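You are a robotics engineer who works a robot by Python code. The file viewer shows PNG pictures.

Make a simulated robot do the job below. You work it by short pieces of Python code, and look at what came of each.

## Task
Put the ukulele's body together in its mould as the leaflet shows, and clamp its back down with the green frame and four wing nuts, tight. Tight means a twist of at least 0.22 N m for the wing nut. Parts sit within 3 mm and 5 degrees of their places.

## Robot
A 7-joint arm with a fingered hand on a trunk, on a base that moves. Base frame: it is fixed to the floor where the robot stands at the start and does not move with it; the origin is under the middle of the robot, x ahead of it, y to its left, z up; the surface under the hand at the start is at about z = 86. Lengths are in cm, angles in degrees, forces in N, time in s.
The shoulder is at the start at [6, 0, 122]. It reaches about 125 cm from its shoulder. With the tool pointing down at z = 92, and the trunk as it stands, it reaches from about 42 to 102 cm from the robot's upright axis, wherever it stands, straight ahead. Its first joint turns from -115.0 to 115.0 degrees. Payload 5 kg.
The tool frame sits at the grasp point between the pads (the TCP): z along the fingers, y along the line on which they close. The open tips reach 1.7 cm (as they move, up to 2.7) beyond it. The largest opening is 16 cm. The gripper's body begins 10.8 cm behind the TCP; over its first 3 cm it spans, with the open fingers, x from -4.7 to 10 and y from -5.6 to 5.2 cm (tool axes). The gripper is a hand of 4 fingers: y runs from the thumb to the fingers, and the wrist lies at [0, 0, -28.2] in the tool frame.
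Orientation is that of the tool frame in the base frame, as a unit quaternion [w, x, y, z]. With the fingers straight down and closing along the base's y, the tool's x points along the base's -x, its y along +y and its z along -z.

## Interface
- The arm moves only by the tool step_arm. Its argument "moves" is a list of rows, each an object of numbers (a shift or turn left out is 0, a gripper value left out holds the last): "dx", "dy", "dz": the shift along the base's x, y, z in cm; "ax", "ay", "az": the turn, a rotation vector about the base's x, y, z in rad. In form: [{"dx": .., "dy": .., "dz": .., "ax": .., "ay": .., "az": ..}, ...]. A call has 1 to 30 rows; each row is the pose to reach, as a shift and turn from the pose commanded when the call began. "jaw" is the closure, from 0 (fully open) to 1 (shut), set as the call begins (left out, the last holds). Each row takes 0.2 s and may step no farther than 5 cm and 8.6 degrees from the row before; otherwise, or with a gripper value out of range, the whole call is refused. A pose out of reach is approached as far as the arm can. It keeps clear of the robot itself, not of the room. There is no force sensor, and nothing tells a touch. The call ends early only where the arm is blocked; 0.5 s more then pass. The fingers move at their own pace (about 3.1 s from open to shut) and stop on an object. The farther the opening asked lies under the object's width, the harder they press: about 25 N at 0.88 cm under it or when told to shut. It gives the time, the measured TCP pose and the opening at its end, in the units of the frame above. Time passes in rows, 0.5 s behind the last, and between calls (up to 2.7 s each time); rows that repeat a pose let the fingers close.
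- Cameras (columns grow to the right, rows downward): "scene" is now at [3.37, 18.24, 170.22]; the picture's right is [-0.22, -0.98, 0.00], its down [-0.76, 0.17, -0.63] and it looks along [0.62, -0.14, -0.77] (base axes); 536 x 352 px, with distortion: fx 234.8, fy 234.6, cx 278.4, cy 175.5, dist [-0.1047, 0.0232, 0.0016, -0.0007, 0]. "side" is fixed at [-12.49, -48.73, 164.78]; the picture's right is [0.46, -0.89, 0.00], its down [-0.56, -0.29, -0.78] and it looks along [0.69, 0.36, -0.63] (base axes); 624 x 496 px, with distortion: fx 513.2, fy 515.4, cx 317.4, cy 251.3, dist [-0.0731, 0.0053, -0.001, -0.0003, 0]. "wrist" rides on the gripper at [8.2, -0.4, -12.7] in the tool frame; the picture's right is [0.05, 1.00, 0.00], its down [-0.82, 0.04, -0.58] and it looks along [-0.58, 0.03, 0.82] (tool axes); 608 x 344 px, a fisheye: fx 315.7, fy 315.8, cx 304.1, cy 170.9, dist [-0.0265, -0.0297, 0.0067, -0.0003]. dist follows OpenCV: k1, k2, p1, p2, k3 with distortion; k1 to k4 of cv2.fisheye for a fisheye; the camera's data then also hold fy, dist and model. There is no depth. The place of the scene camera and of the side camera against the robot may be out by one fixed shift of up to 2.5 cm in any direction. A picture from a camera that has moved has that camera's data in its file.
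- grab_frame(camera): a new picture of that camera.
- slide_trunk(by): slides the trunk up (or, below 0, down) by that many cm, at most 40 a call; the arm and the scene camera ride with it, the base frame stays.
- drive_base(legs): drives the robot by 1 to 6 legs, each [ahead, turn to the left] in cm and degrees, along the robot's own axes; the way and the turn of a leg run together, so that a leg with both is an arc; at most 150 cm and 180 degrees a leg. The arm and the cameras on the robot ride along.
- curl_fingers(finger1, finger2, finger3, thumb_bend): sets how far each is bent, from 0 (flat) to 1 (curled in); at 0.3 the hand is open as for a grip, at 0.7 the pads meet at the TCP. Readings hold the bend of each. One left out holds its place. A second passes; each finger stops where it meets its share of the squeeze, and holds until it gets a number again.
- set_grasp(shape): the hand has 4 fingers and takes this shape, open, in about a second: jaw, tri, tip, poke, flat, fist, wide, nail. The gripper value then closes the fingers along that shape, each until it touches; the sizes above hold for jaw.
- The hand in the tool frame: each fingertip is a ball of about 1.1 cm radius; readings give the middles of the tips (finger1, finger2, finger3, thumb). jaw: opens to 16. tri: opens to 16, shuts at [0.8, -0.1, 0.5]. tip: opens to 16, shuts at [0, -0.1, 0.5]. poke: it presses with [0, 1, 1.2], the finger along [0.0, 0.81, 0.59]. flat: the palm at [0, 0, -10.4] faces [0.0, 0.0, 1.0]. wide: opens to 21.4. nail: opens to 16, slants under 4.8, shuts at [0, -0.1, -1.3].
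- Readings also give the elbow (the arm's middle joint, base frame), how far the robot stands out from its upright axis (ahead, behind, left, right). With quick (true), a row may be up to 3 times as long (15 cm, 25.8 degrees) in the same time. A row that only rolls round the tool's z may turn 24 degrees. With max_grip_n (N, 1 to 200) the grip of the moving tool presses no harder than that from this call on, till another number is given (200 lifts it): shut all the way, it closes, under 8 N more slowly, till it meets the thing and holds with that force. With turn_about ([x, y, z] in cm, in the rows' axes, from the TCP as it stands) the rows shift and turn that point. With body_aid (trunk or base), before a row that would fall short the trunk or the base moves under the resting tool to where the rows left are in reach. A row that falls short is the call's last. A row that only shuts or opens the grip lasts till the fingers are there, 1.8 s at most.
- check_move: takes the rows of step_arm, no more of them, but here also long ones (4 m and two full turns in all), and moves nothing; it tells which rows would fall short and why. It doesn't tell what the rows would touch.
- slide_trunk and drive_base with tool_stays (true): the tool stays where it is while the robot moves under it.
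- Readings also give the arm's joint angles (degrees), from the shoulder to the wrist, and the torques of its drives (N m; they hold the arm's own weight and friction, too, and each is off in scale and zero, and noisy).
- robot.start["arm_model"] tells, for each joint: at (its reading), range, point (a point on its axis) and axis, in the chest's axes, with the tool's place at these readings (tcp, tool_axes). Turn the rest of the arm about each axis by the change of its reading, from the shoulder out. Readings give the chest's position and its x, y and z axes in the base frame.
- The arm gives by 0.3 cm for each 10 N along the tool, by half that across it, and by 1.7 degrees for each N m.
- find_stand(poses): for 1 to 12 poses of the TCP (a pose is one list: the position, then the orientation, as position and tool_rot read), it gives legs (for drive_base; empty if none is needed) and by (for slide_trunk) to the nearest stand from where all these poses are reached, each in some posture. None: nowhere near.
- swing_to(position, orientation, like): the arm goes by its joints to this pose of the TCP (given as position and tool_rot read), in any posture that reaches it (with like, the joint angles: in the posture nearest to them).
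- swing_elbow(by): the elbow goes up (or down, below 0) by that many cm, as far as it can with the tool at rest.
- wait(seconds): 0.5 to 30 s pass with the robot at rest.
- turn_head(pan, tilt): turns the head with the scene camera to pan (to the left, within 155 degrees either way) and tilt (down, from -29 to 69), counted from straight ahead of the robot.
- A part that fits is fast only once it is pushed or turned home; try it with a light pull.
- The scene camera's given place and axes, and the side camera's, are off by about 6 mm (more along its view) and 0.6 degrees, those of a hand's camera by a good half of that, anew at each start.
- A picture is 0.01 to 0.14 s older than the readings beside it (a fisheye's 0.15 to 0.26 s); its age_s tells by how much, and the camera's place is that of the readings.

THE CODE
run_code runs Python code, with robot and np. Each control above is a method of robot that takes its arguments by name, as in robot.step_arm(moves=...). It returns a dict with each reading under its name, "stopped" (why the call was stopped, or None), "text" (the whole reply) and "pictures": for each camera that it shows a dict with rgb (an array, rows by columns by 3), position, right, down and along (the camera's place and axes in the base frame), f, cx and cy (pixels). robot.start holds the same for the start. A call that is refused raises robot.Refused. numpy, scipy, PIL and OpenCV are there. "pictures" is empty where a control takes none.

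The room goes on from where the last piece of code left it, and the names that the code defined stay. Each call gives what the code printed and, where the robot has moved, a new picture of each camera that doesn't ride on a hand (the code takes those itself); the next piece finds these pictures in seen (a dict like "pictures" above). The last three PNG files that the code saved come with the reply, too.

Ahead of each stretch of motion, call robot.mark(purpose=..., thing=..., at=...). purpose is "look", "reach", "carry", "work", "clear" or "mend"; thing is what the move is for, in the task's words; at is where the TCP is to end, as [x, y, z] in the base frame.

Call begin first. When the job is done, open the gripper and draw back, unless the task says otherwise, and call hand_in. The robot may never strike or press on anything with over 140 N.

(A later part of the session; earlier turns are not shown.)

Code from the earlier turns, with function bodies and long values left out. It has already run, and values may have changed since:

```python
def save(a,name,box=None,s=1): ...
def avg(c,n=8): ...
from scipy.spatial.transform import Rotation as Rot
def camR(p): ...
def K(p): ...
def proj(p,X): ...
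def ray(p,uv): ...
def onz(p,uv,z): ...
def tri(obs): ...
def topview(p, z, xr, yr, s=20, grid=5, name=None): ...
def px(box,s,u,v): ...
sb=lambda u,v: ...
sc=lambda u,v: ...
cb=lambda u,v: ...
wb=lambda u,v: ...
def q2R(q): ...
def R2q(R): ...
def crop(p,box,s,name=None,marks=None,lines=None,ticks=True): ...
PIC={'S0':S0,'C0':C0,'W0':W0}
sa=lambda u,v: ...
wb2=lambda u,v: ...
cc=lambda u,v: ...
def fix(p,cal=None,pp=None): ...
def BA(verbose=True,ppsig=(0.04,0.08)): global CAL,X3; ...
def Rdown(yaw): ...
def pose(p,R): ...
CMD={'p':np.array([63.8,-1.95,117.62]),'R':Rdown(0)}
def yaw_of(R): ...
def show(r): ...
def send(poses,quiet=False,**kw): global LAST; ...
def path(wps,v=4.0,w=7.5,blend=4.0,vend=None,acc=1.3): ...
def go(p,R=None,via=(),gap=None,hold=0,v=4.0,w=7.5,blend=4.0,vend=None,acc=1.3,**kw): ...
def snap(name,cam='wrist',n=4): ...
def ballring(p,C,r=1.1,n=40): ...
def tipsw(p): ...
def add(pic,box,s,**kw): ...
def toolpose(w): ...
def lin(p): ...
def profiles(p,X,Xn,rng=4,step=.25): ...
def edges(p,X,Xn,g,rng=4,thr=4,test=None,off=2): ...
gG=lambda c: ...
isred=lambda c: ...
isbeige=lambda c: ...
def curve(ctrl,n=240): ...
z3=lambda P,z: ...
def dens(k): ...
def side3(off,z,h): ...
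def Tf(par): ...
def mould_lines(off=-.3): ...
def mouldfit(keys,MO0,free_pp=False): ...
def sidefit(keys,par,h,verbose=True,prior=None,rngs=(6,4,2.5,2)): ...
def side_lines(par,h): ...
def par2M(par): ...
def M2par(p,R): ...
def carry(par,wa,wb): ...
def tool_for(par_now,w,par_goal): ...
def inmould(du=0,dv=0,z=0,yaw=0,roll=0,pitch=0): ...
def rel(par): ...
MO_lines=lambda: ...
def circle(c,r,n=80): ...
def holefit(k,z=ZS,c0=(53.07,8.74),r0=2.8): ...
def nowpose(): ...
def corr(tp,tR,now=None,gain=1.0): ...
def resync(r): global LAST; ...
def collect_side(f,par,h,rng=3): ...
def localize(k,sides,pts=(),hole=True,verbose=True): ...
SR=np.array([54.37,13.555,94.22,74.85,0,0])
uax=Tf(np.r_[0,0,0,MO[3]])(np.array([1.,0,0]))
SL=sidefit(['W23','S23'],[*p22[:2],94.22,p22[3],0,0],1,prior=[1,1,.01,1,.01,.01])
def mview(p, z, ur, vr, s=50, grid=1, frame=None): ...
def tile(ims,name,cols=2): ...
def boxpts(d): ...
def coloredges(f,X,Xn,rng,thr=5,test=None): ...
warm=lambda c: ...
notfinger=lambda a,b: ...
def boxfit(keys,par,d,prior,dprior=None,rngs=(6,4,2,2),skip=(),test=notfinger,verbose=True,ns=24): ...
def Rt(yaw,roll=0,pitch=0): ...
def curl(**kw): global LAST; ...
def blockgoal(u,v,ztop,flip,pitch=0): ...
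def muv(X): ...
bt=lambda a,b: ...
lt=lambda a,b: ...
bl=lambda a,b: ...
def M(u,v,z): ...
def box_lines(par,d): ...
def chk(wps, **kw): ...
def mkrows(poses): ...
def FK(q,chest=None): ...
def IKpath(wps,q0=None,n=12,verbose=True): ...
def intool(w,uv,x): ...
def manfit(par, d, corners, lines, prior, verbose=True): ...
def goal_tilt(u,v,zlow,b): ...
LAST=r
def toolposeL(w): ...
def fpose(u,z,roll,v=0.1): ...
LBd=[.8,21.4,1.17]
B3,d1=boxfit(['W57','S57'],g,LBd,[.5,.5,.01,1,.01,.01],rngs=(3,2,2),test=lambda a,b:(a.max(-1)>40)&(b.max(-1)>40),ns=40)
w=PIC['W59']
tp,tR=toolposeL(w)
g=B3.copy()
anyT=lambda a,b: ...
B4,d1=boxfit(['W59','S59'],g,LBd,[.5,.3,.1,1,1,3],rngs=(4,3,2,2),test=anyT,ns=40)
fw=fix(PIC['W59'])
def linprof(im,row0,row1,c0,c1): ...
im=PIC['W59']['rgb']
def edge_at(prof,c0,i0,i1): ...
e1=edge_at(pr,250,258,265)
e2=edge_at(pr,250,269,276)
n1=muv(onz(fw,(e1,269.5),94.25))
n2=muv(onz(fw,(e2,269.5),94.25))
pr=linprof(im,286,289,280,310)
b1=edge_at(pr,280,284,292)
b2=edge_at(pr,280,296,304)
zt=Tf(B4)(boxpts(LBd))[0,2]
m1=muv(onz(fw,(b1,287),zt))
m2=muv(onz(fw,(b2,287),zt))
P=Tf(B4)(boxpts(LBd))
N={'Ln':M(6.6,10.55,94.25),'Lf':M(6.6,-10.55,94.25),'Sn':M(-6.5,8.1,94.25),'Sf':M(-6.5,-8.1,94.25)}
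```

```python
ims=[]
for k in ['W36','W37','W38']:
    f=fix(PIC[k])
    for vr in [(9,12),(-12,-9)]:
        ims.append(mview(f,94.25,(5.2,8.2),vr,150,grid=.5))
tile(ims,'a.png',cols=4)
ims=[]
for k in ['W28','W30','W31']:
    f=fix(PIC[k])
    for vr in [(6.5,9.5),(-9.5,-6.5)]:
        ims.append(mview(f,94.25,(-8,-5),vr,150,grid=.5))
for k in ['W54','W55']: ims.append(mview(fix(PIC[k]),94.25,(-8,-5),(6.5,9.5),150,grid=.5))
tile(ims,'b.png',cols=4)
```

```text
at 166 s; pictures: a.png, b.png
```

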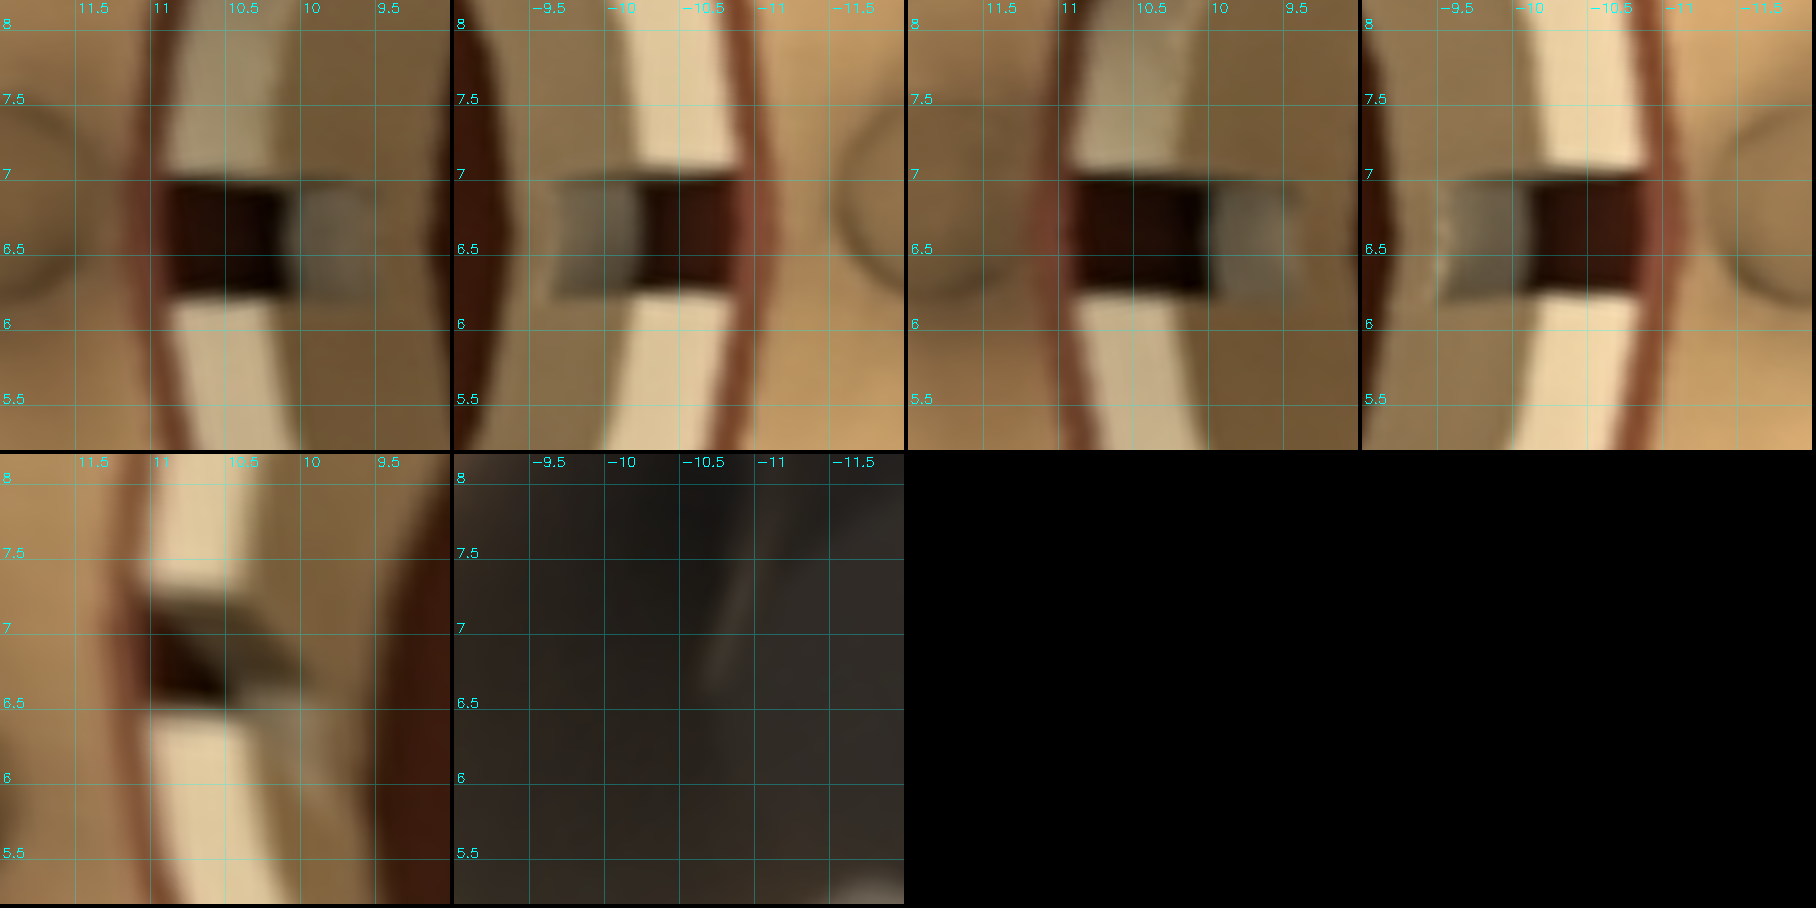

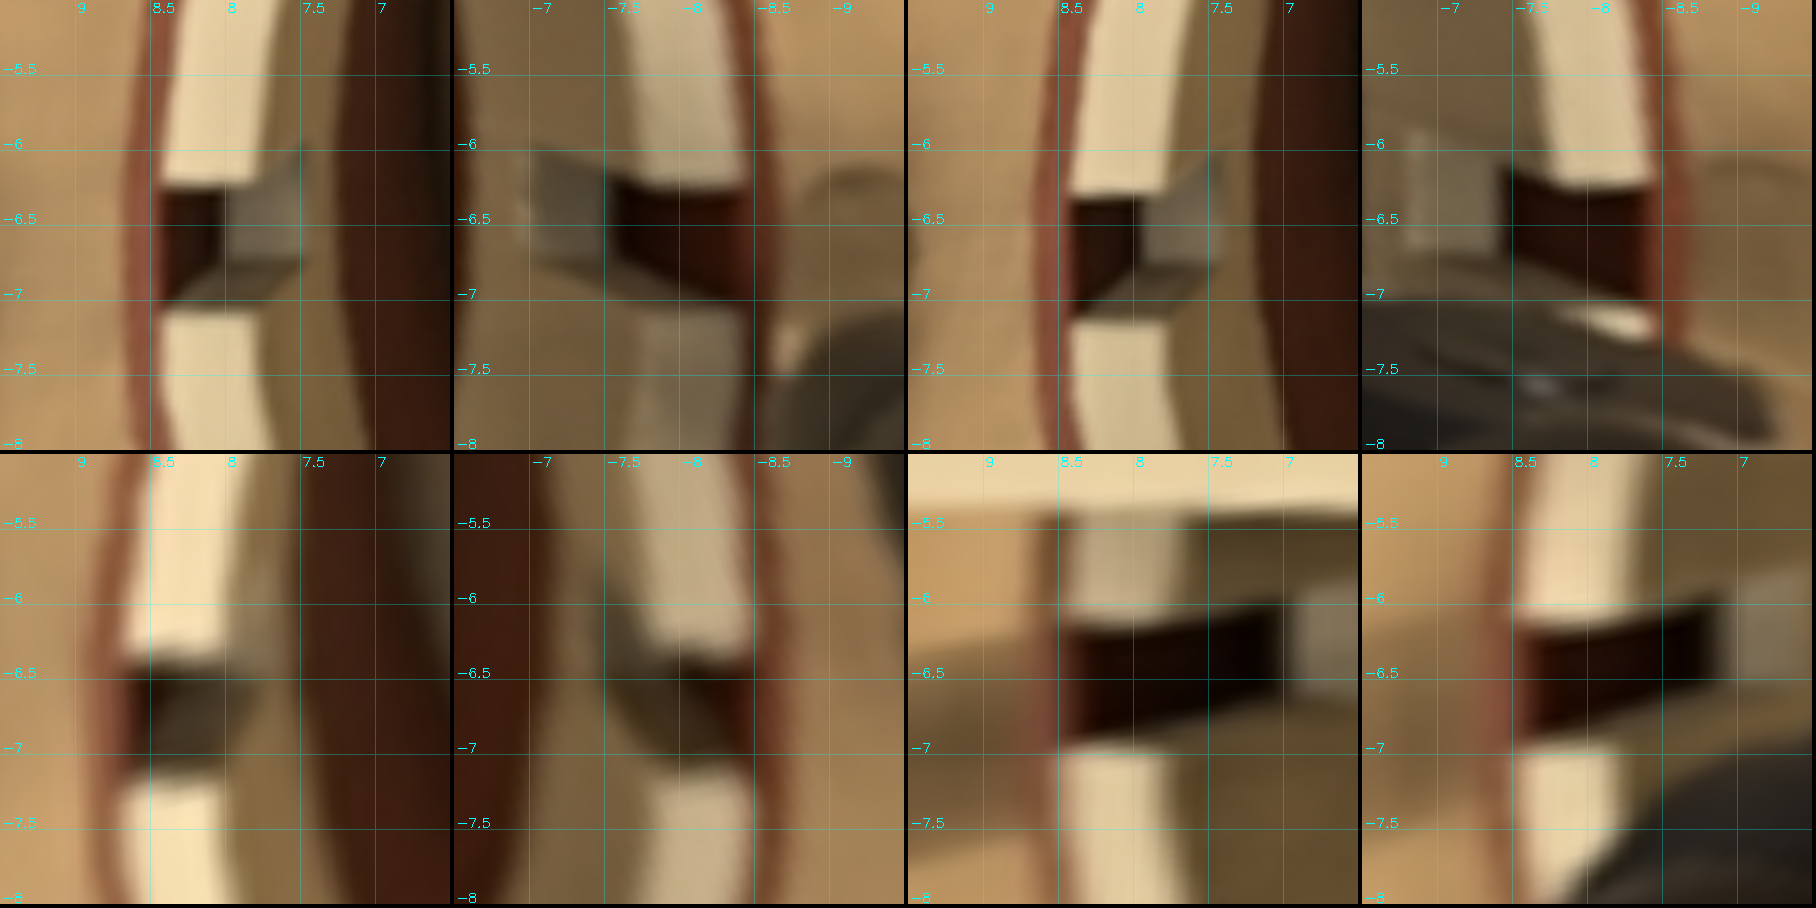

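```python
Rn=Rot.from_euler('z',0.45,degrees=True).as_matrix()@CMD['R']; uc=4.7+2.035
ps=path([(M(uc-.3,-.1,96.0),Rn),(M(uc-.22,-.1,95.3),Rn)],v=1,blend=.2,vend=.3)
ps+=[(M(uc+d,-.1,95.28),Rn) for d in(-.14,-.06,.02,.1,.1,.1)]
r=send(ps)
snap('W60'); snap('S60','side'); w=PIC['W60']; localize('W60',[(SR,-1),(SL,1)]); tp,tR=toolposeL(w); print(muv(tp),muv(CMD['p']),muv(FK(LAST['joint angles'])[0]))
fw=fix(w)
crop(fw,(250,245,340,305),16,'b.png')
crop(fix(PIC['S60']),(110,200,240,280),12,'c.png')
```

```text
t 168.1 pos [56.29 20.17 95.24] err [ 0.11  0.02 -0.04] roterr [-0.15  0.09  0.13] gap 0.29 stopped None
   q [-43.6, 34.3, -24.4, 120.4, 19.8, 31.9, 110.1] tau [0.81, -38.74, -2.83, -9.49, 0.09, -0.03, -0.05]
   tips [[3.08, 1.11, 0.58], [0.0, 1.17, 0.64], [-3.09, 1.19, 0.76], [-0.08, -1.48, 0.38]] bend [0.7, 0.7, 0.69, 0.69]
pp W60 [ 0.03 -0.06 -0.21 -0.49 -0.04 -0.09] 494 0.5108649561074522
[ 6.93 -0.06 95.08] [ 6.83 -0.1  95.28] [ 6.78 -0.12 95.29]
at 168 s; pictures: scene, side, b.png, c.png
```

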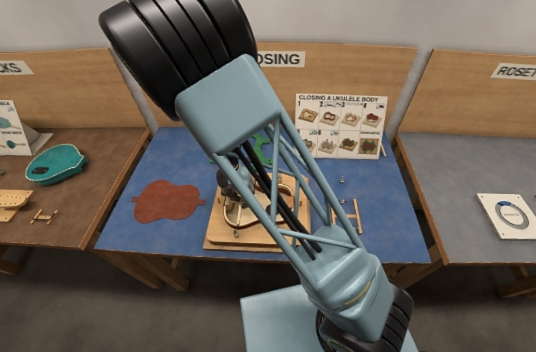

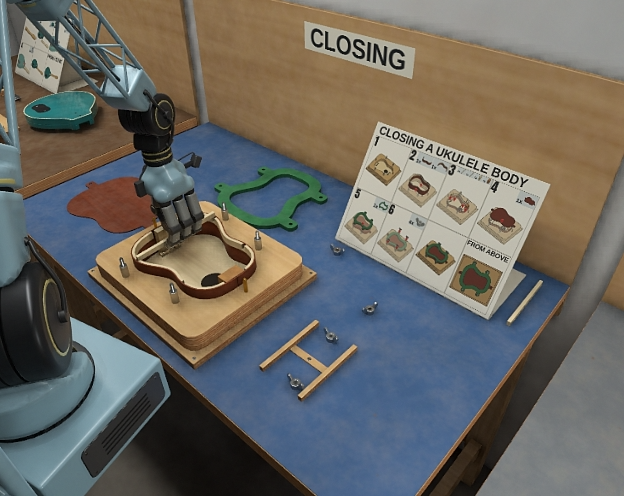

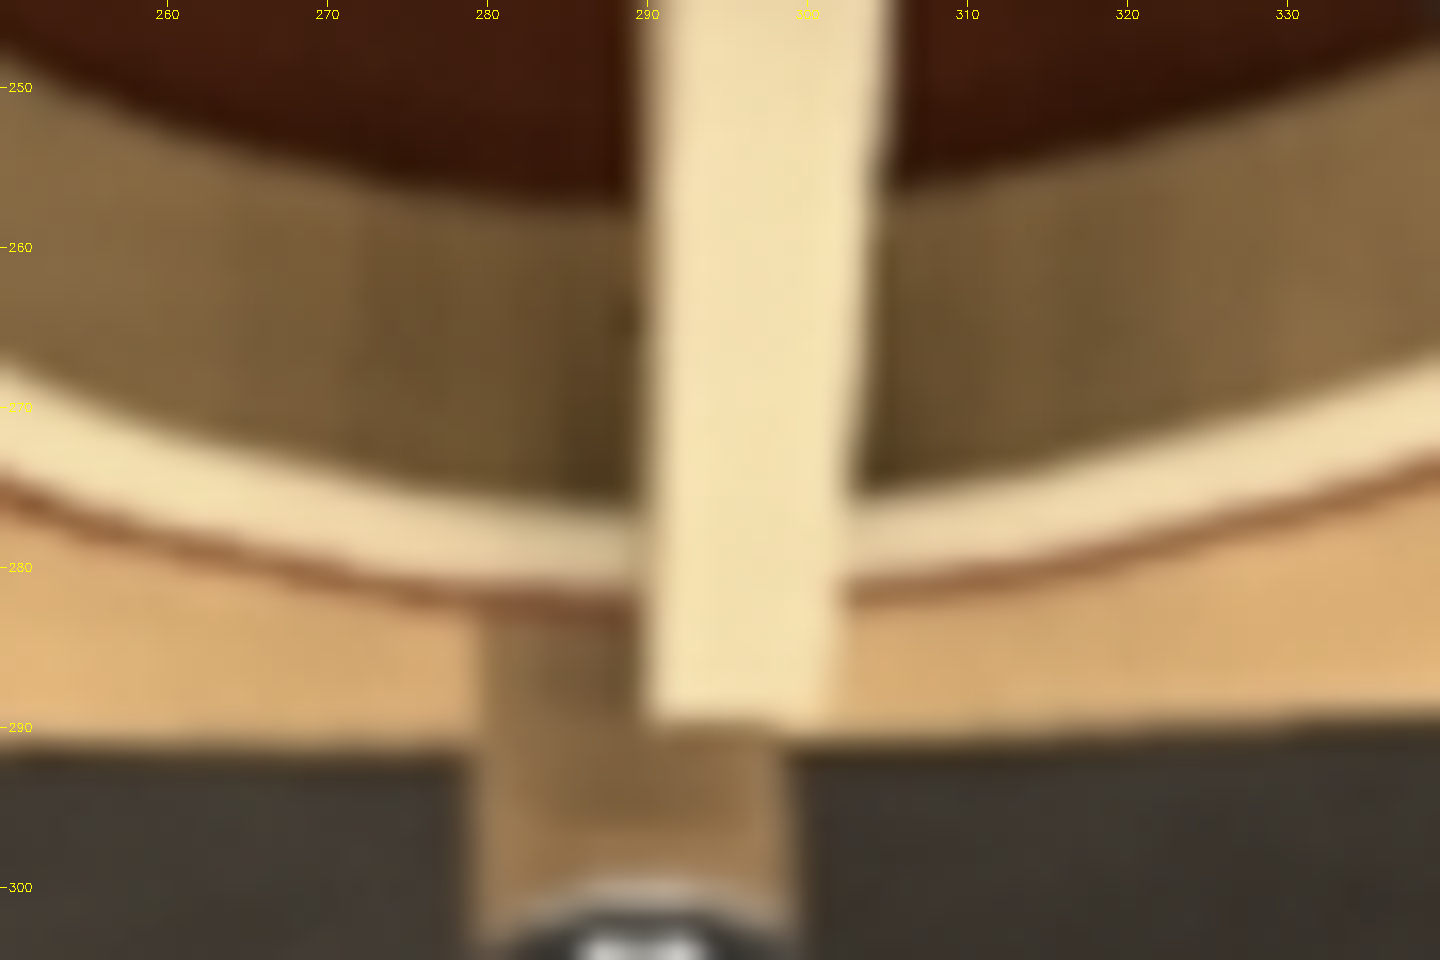

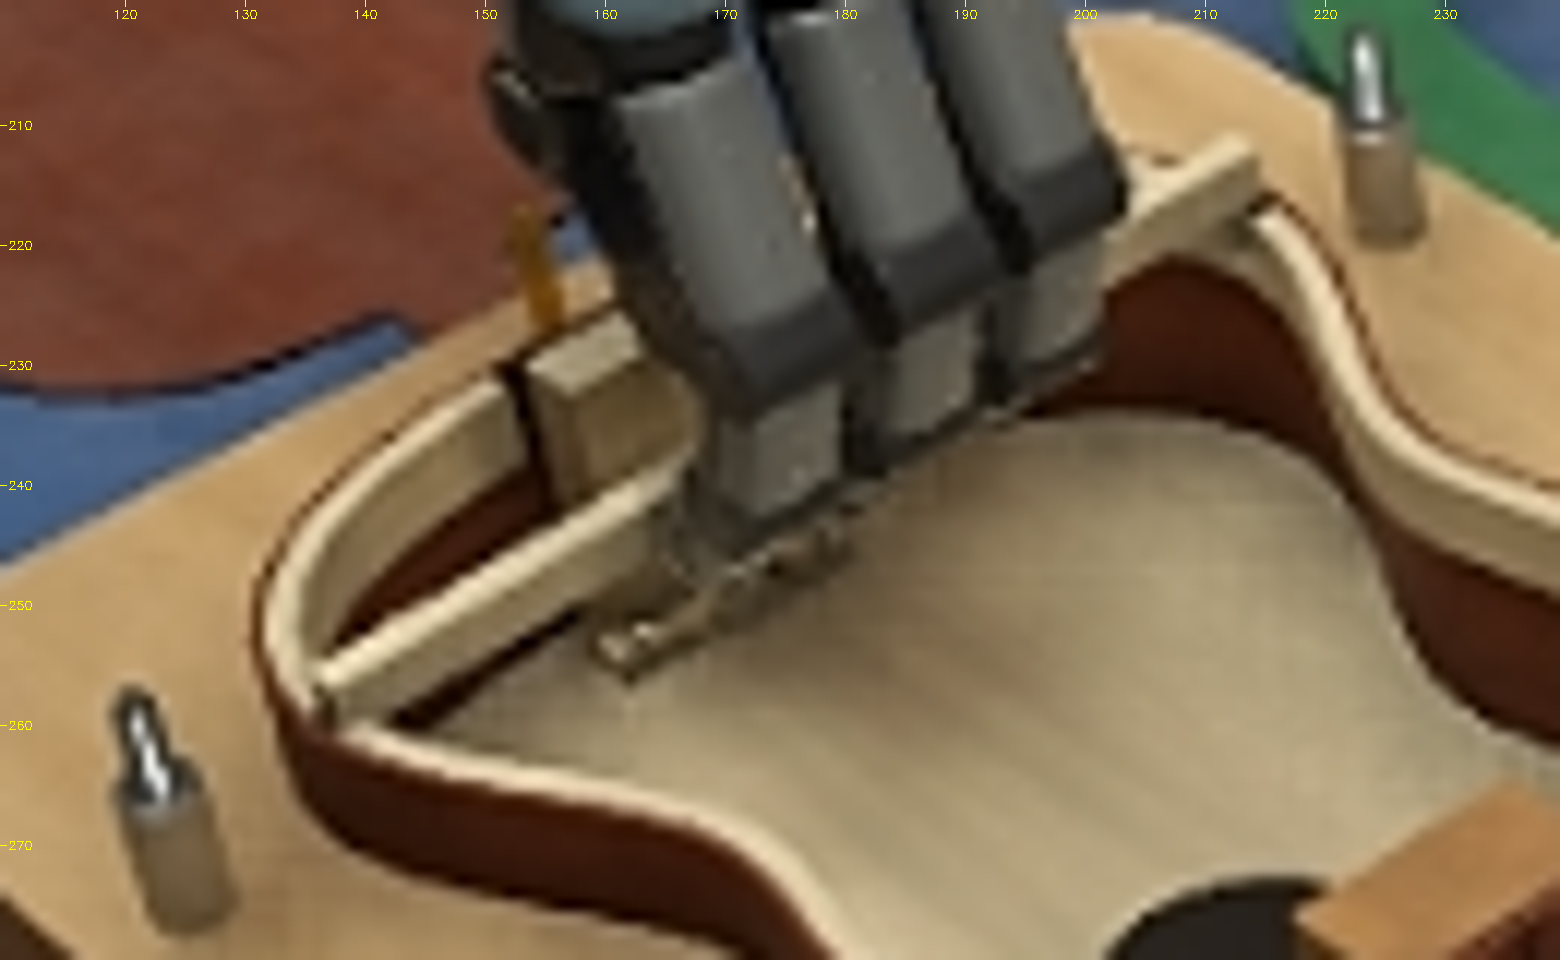

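```python
g=B4.copy(); g[:3]=M(6.8,0.05,95.3); g[3]=75.4
B5,d1=boxfit(['W60','S60'],g,LBd,[.5,.3,.2,1,1,3],rngs=(3,2,2),test=anyT,ns=40); print(rel(B5))
P=Tf(B5)(boxpts(LBd)); print(np.array([muv(p) for p in P]).round(2))
im=PIC['W60']['rgb']; im0=PIC['W59']['rgb']
for I in (im0,im):
    print([ (round(edge_at(linprof(I,r0,r0+6,280,340),280,a,b),2)) for r0,a,b in[(2,319,329),(94,312,320),(284,286,294)]])
a=crop(fix(PIC['S60']),(200,203,226,226),36,lines=box_lines(B5,LBd)); b=crop(fix(PIC['S60']),(200,203,226,226),36); c=crop(fix(PIC['S58']),(200,203,226,226),36)
d=crop(fix(PIC['W60']),(280,0,340,52),15.5,lines=box_lines(B5,LBd))
tile([a,b,c,d],'a.png',cols=2)
```

```text
['W60', 'S60'] [56.2, 20.109, 95.167, 74.926, 0.293, 0.253, 0.8, 21.4, 1.17] [('W60', 2, 3, 15, 0.0), ('W60', 3, 0, 40, 0.0), ('S60', 0, 1, 28, 0.0), ('S60', 1, 2, 40, 0.1), ('S60', 2, 3, 13, -0.0), ('S60', 3, 0, 34, -0.1), ('S60', 6, 7, 23, 0.3), ('S60', 7, 4, 28, -0.6), ('S60', 0, 4, 34, 0.0), ('S60', 2, 6, 38, -0.0), ('S60', 3, 7, 40, -0.5)]
[ 6.8  -0.13  3.4  -0.12  0.29  0.25]
[[  7.22  10.57  95.22]
 [  7.17 -10.83  95.11]
 [  6.37 -10.82  95.11]
 [  6.42  10.58  95.22]
 [  7.21  10.58  94.05]
 [  7.17 -10.82  93.94]
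 [  6.37 -10.82  93.94]
 [  6.41  10.58  94.05]]
[np.float64(323.11), np.float64(315.98), np.float64(288.73)]
[np.float64(321.02), np.float64(314.75), np.float64(290.4)]
at 168 s; pictures: a.png
```

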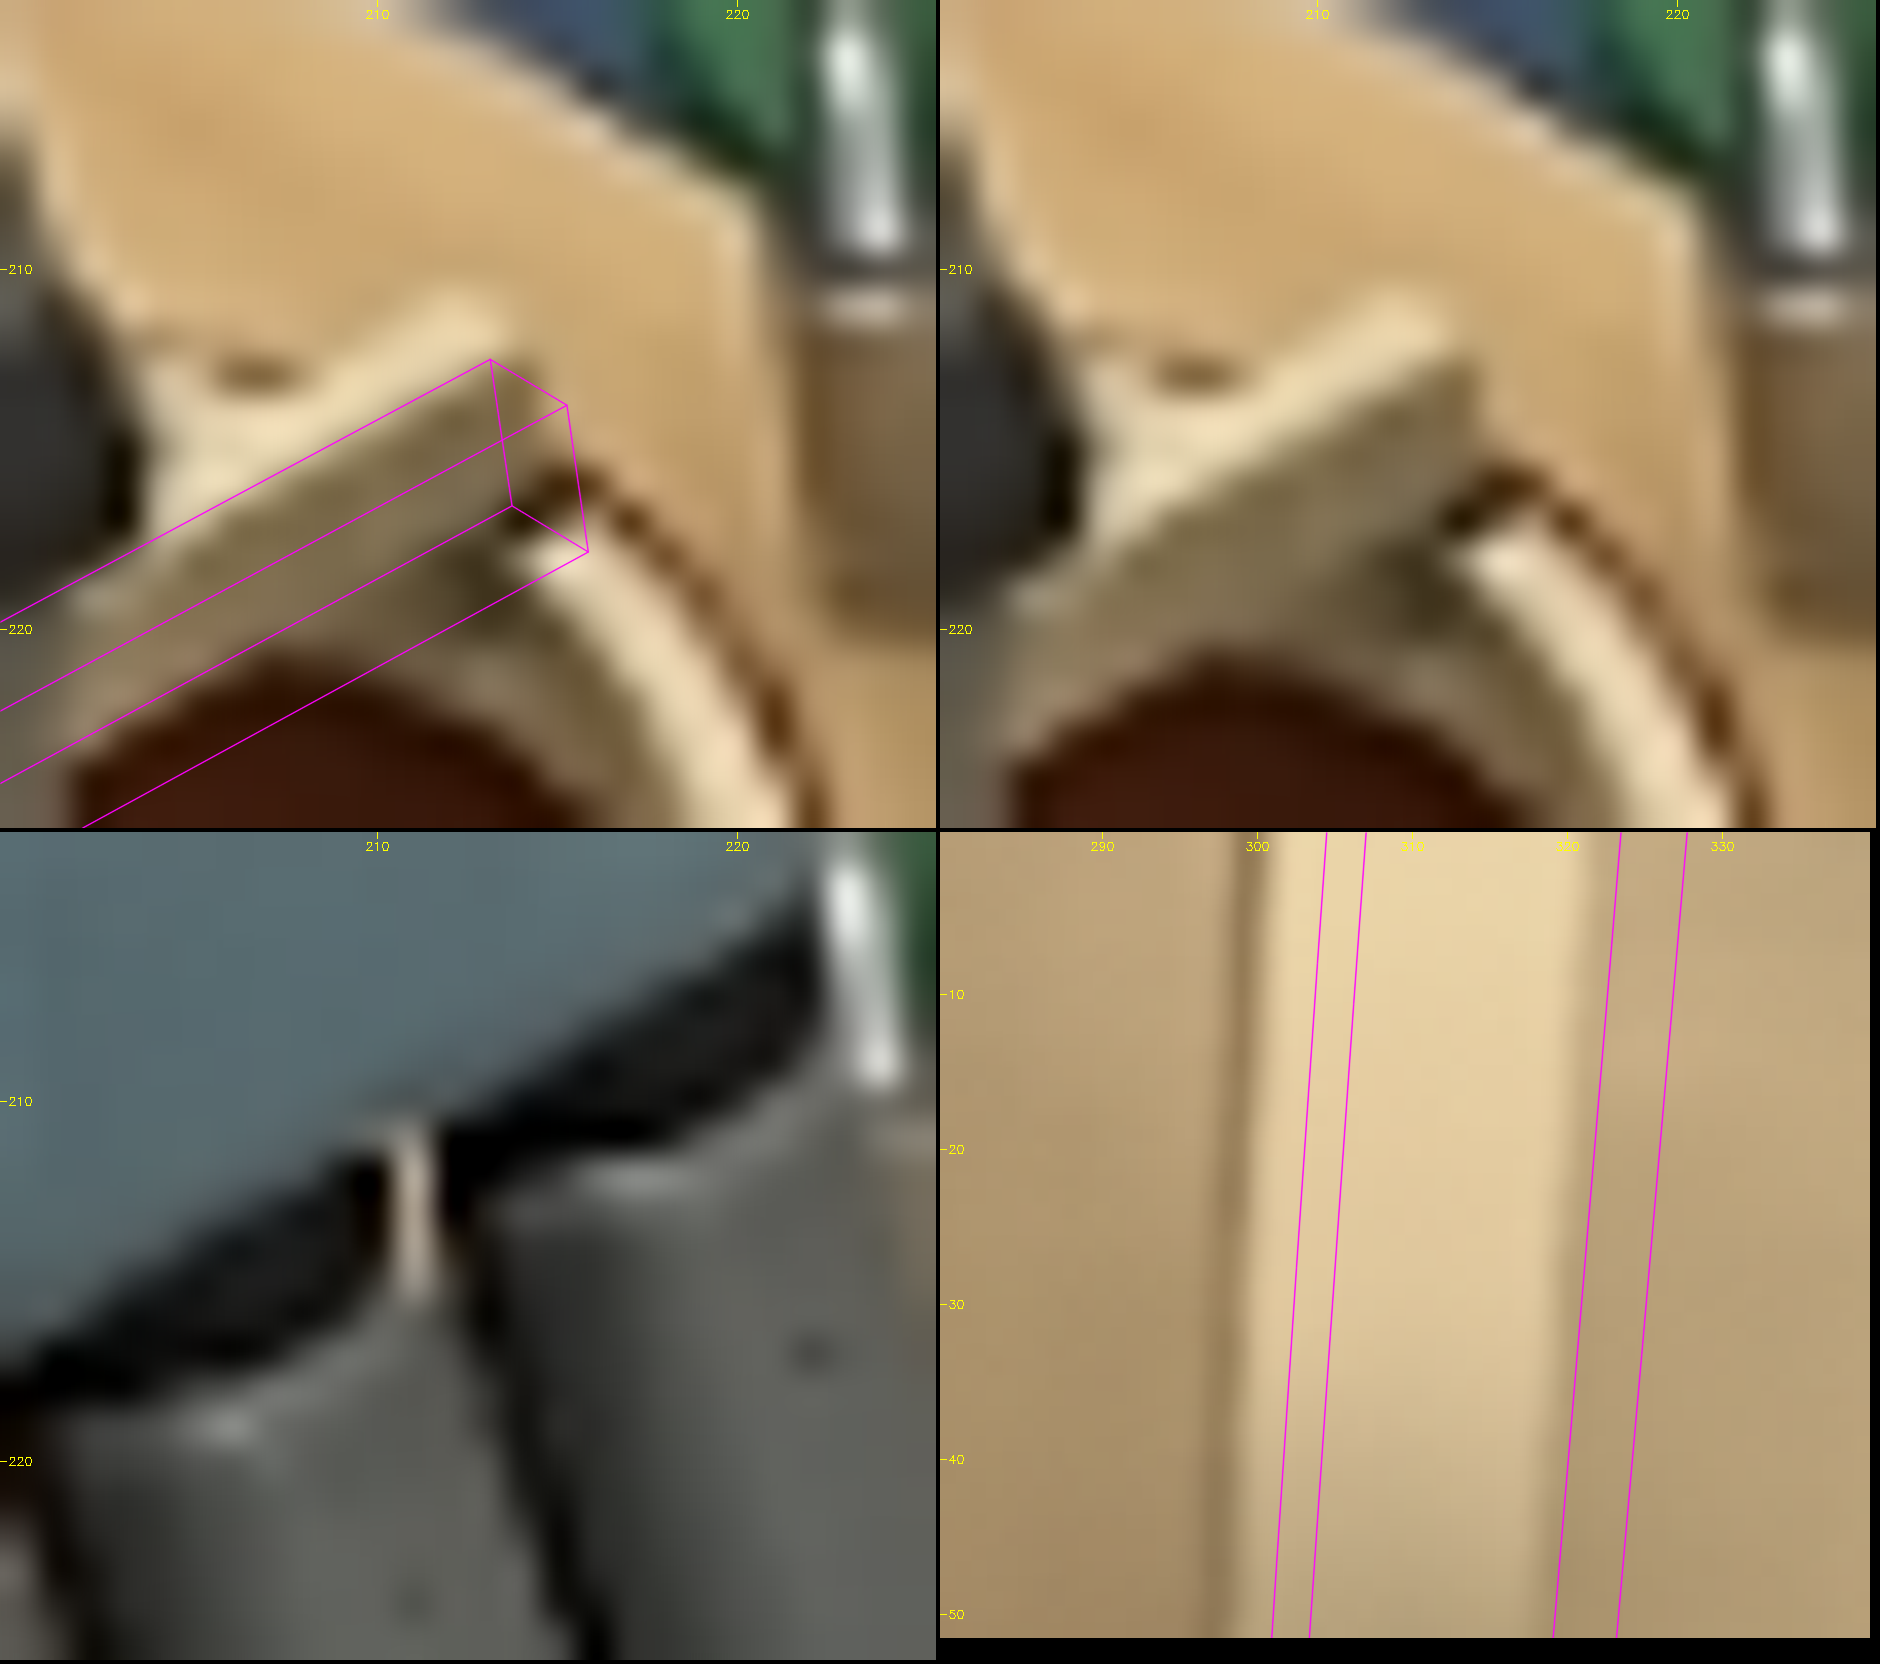

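```python
Rn2=Rot.from_rotvec(np.radians(0.5)*uax).as_matrix()@Rn
ps=[(M(uc+d,-.1,z),Rn2) for d,z in((.03,95.22),(-.04,95.18),(-.11,95.16),(-.18,95.15),(-.18,95.15),(-.18,95.15))]
r=send(ps)
snap('W61'); snap('S61','side'); w=PIC['W61']
I=w['rgb']; print([ (round(edge_at(linprof(I,r0,r0+6,280,340),280,a,b),2)) for r0,a,b in[(2,319,329),(94,312,320),(284,285,294)]])
a=crop(fix(PIC['S61']),(200,203,226,226),30); b=crop(fix(PIC['S61']),(126,247,152,270),30); c=crop(fix(w),(270,255,322,301),15)
tile([a,b,c],'a.png',cols=2)
```

```text
t 169.4 pos [56.11 20.   95.18] err [-0.    0.12  0.03] roterr [-0.12 -0.08 -0.23] gap 0.28 stopped None
   q [-43.2, 34.4, -24.4, 120.4, 20.0, 32.2, 110.0] tau [-0.03, -38.98, -4.16, -8.69, -0.17, 0.08, 0.08]
   tips [[3.08, 1.11, 0.58], [0.0, 1.17, 0.64], [-2.95, 1.09, 0.7], [-0.08, -1.48, 0.38]] bend [0.7, 0.69, 0.69, 0.69]
[np.float64(321.48), np.float64(315.09), np.float64(289.64)]
at 169 s; pictures: scene, side, a.png
```

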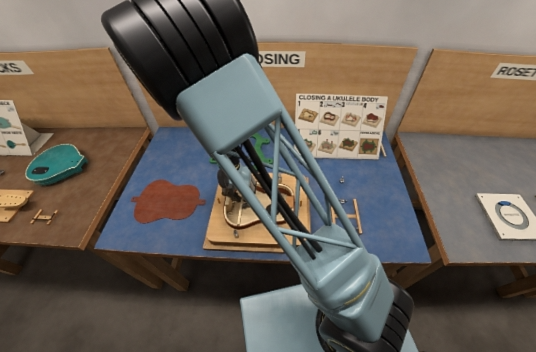

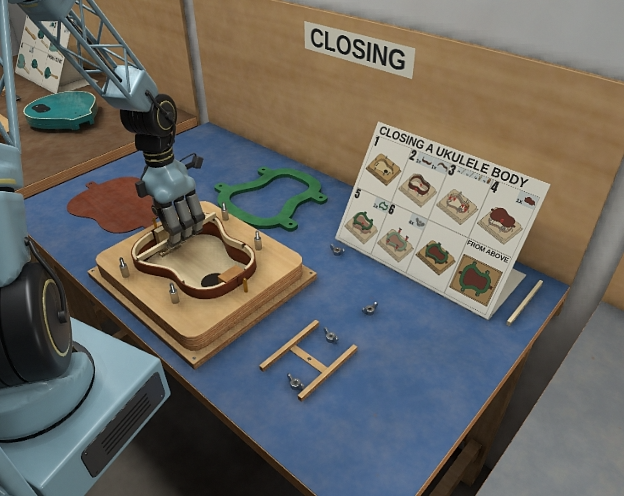

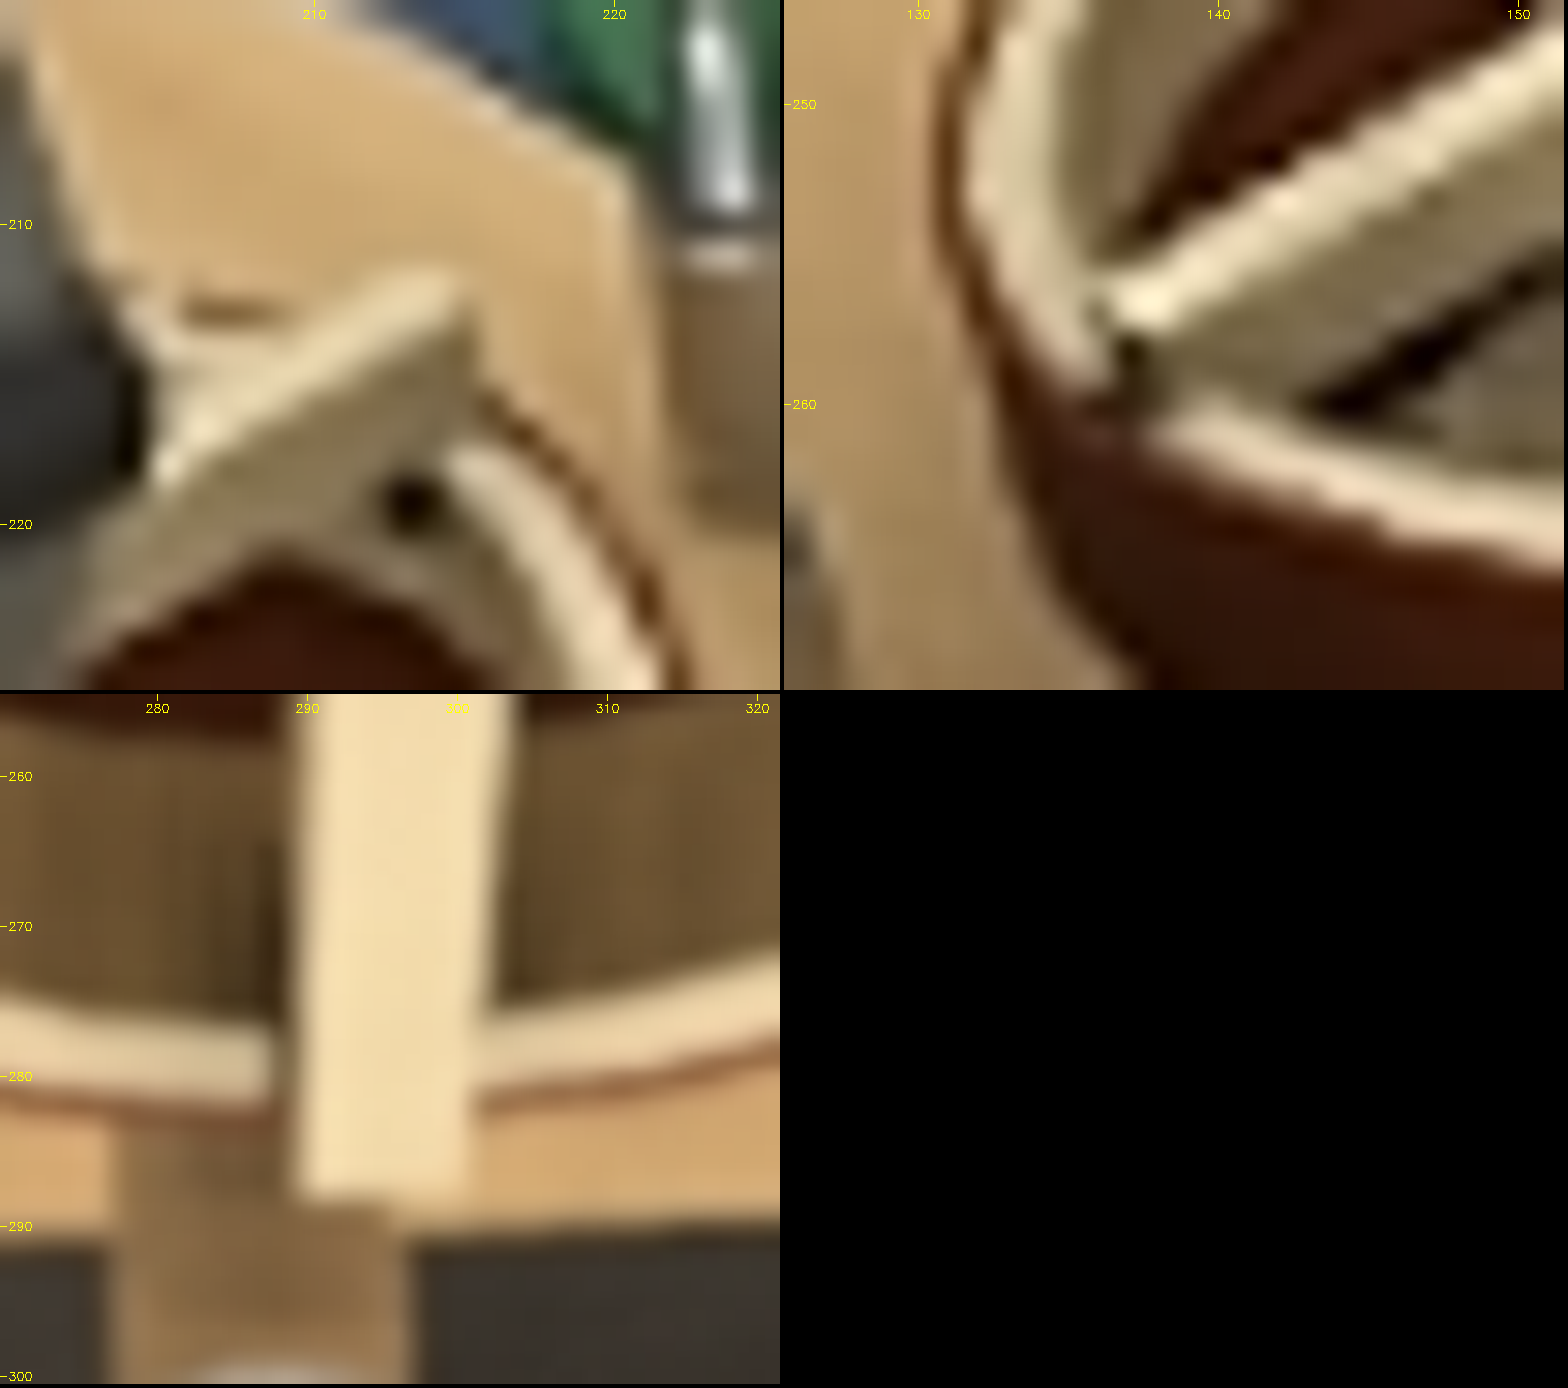

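```python
ps=[(M(uc-.14,-.05,z),Rn2) for z in(95.0,94.8,94.75,94.75,94.75)]
r=send(ps)
snap('W62'); snap('S62','side'); w=PIC['W62']
a=crop(fix(PIC['S62']),(200,203,226,226),30); b=crop(fix(PIC['S62']),(126,247,152,270),30); c=crop(fix(w),(270,255,322,301),15)
tile([a,b,c],'a.png',cols=2)
```

```text
t 170.5 pos [56.08 20.02 94.88] err [0.01 0.09 0.13] roterr [-0.11  0.04 -0.24] gap 0.09 stopped None
   q [-43.0, 34.8, -24.1, 120.4, 20.3, 31.9, 109.8] tau [-0.08, -39.31, -3.3, -9.43, -0.02, -0.24, 0.03]
   tips [[3.0, 0.98, 0.67], [0.04, 1.09, 0.52], [-3.02, 1.02, 0.61], [0.01, -1.28, 0.43]] bend [0.7, 0.7, 0.7, 0.7]
at 171 s; pictures: scene, side, a.png
```

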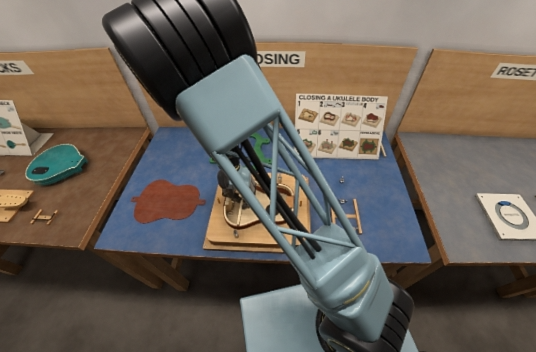

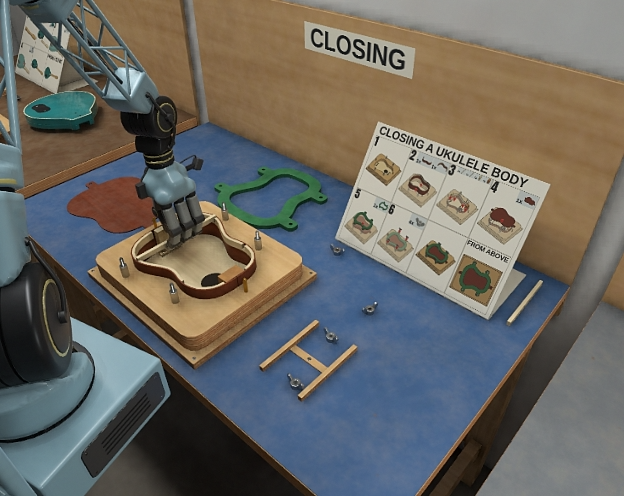

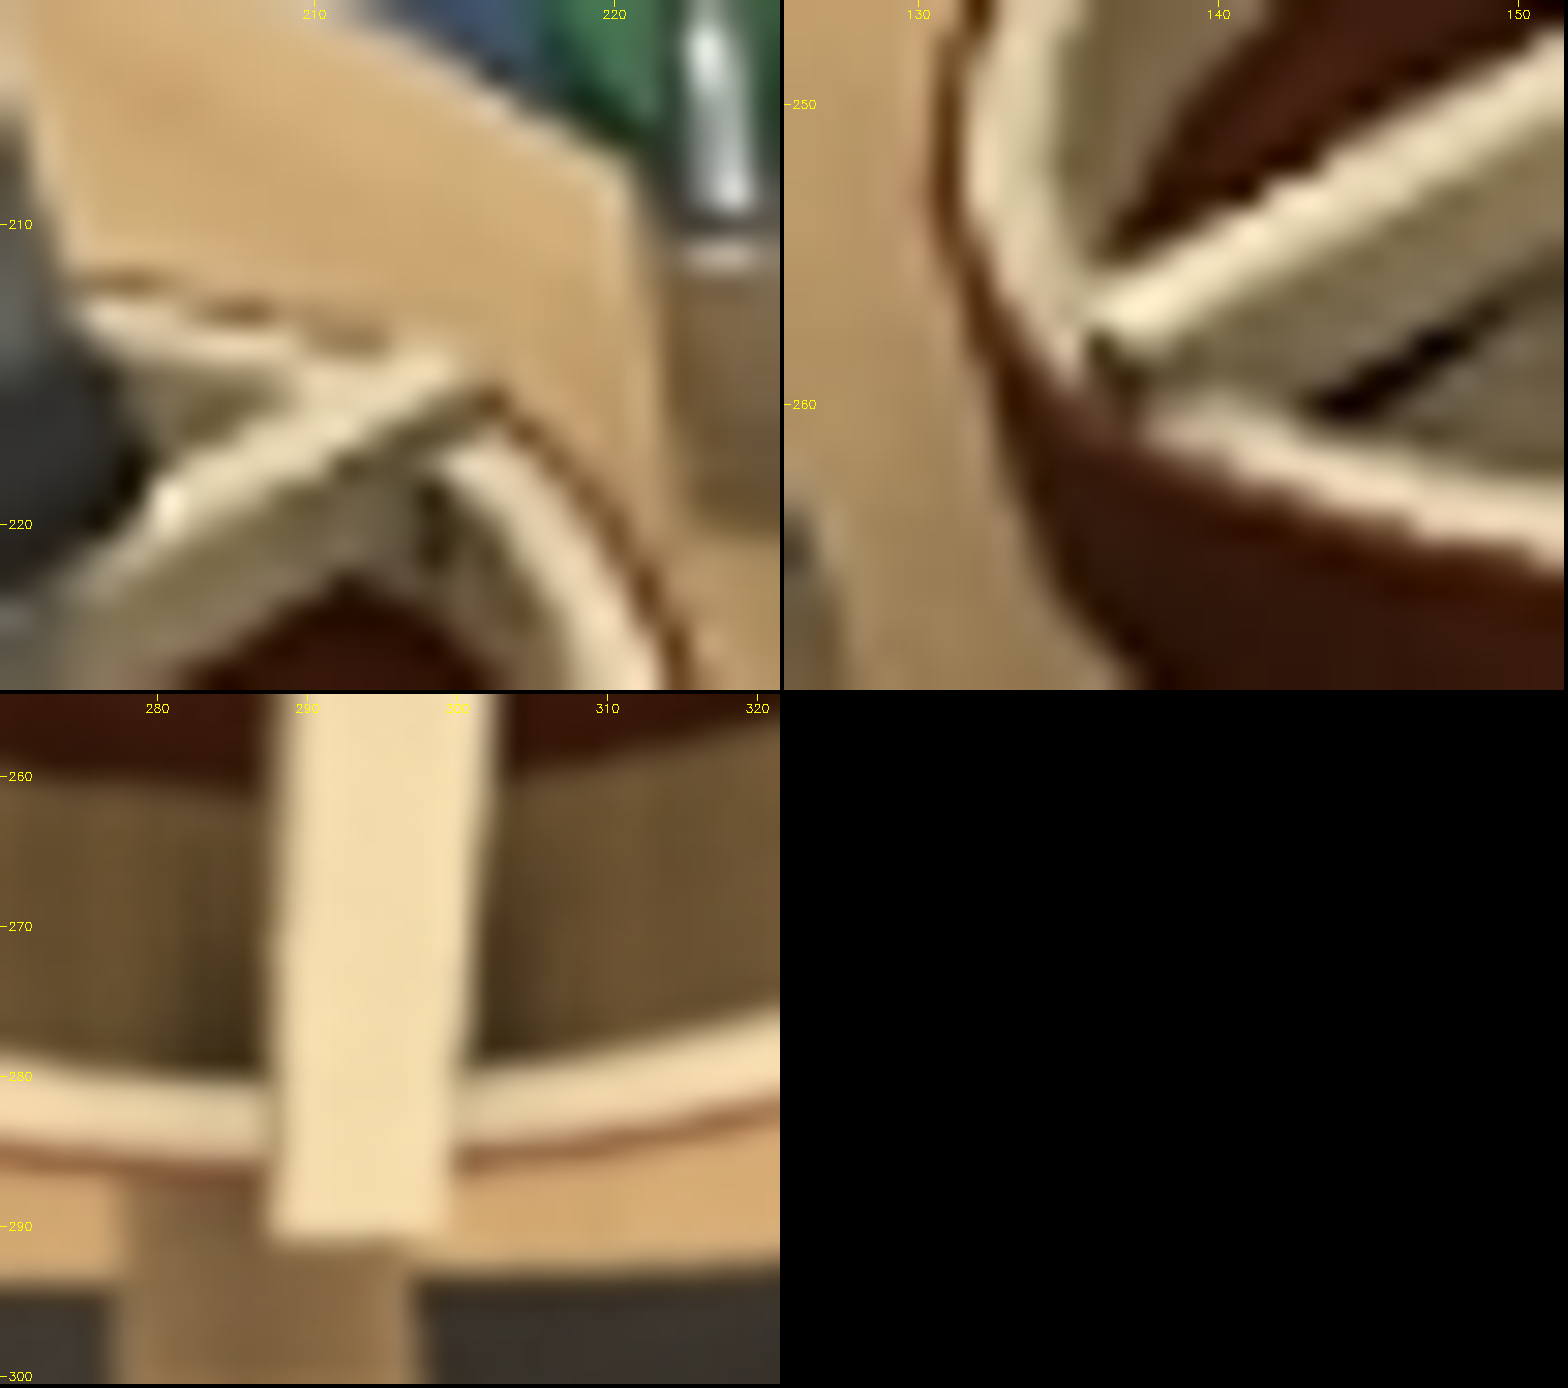

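```python
ps=[(M(uc-.14,-.05,z),Rn) for z in(94.55,94.35,94.15,94.12,94.12)]
r=send(ps)
snap('W63'); snap('S63','side'); w=PIC['W63']
a=crop(fix(PIC['S63']),(200,203,226,226),30); b=crop(fix(PIC['S63']),(126,247,152,270),30); c=crop(fix(w),(270,265,322,311),15); d=crop(fix(w),(240,90,370,205),6)
tile([a,b,c,d],'a.png',cols=2)
```

```text
t 171.6 pos [56.12 20.02 94.09] err [ 0.05  0.09 -0.03] roterr [-0.04  0.07 -0.22] gap 0.14 stopped None
   q [-43.0, 35.3, -23.9, 120.7, 20.6, 30.7, 109.7] tau [1.16, -38.05, -2.19, -9.72, 0.13, -0.35, -0.02]
   tips [[3.0, 0.98, 0.67], [0.04, 1.09, 0.52], [-3.02, 1.02, 0.61], [0.01, -1.28, 0.43]] bend [0.7, 0.7, 0.7, 0.7]
at 172 s; pictures: scene, side, a.png
```

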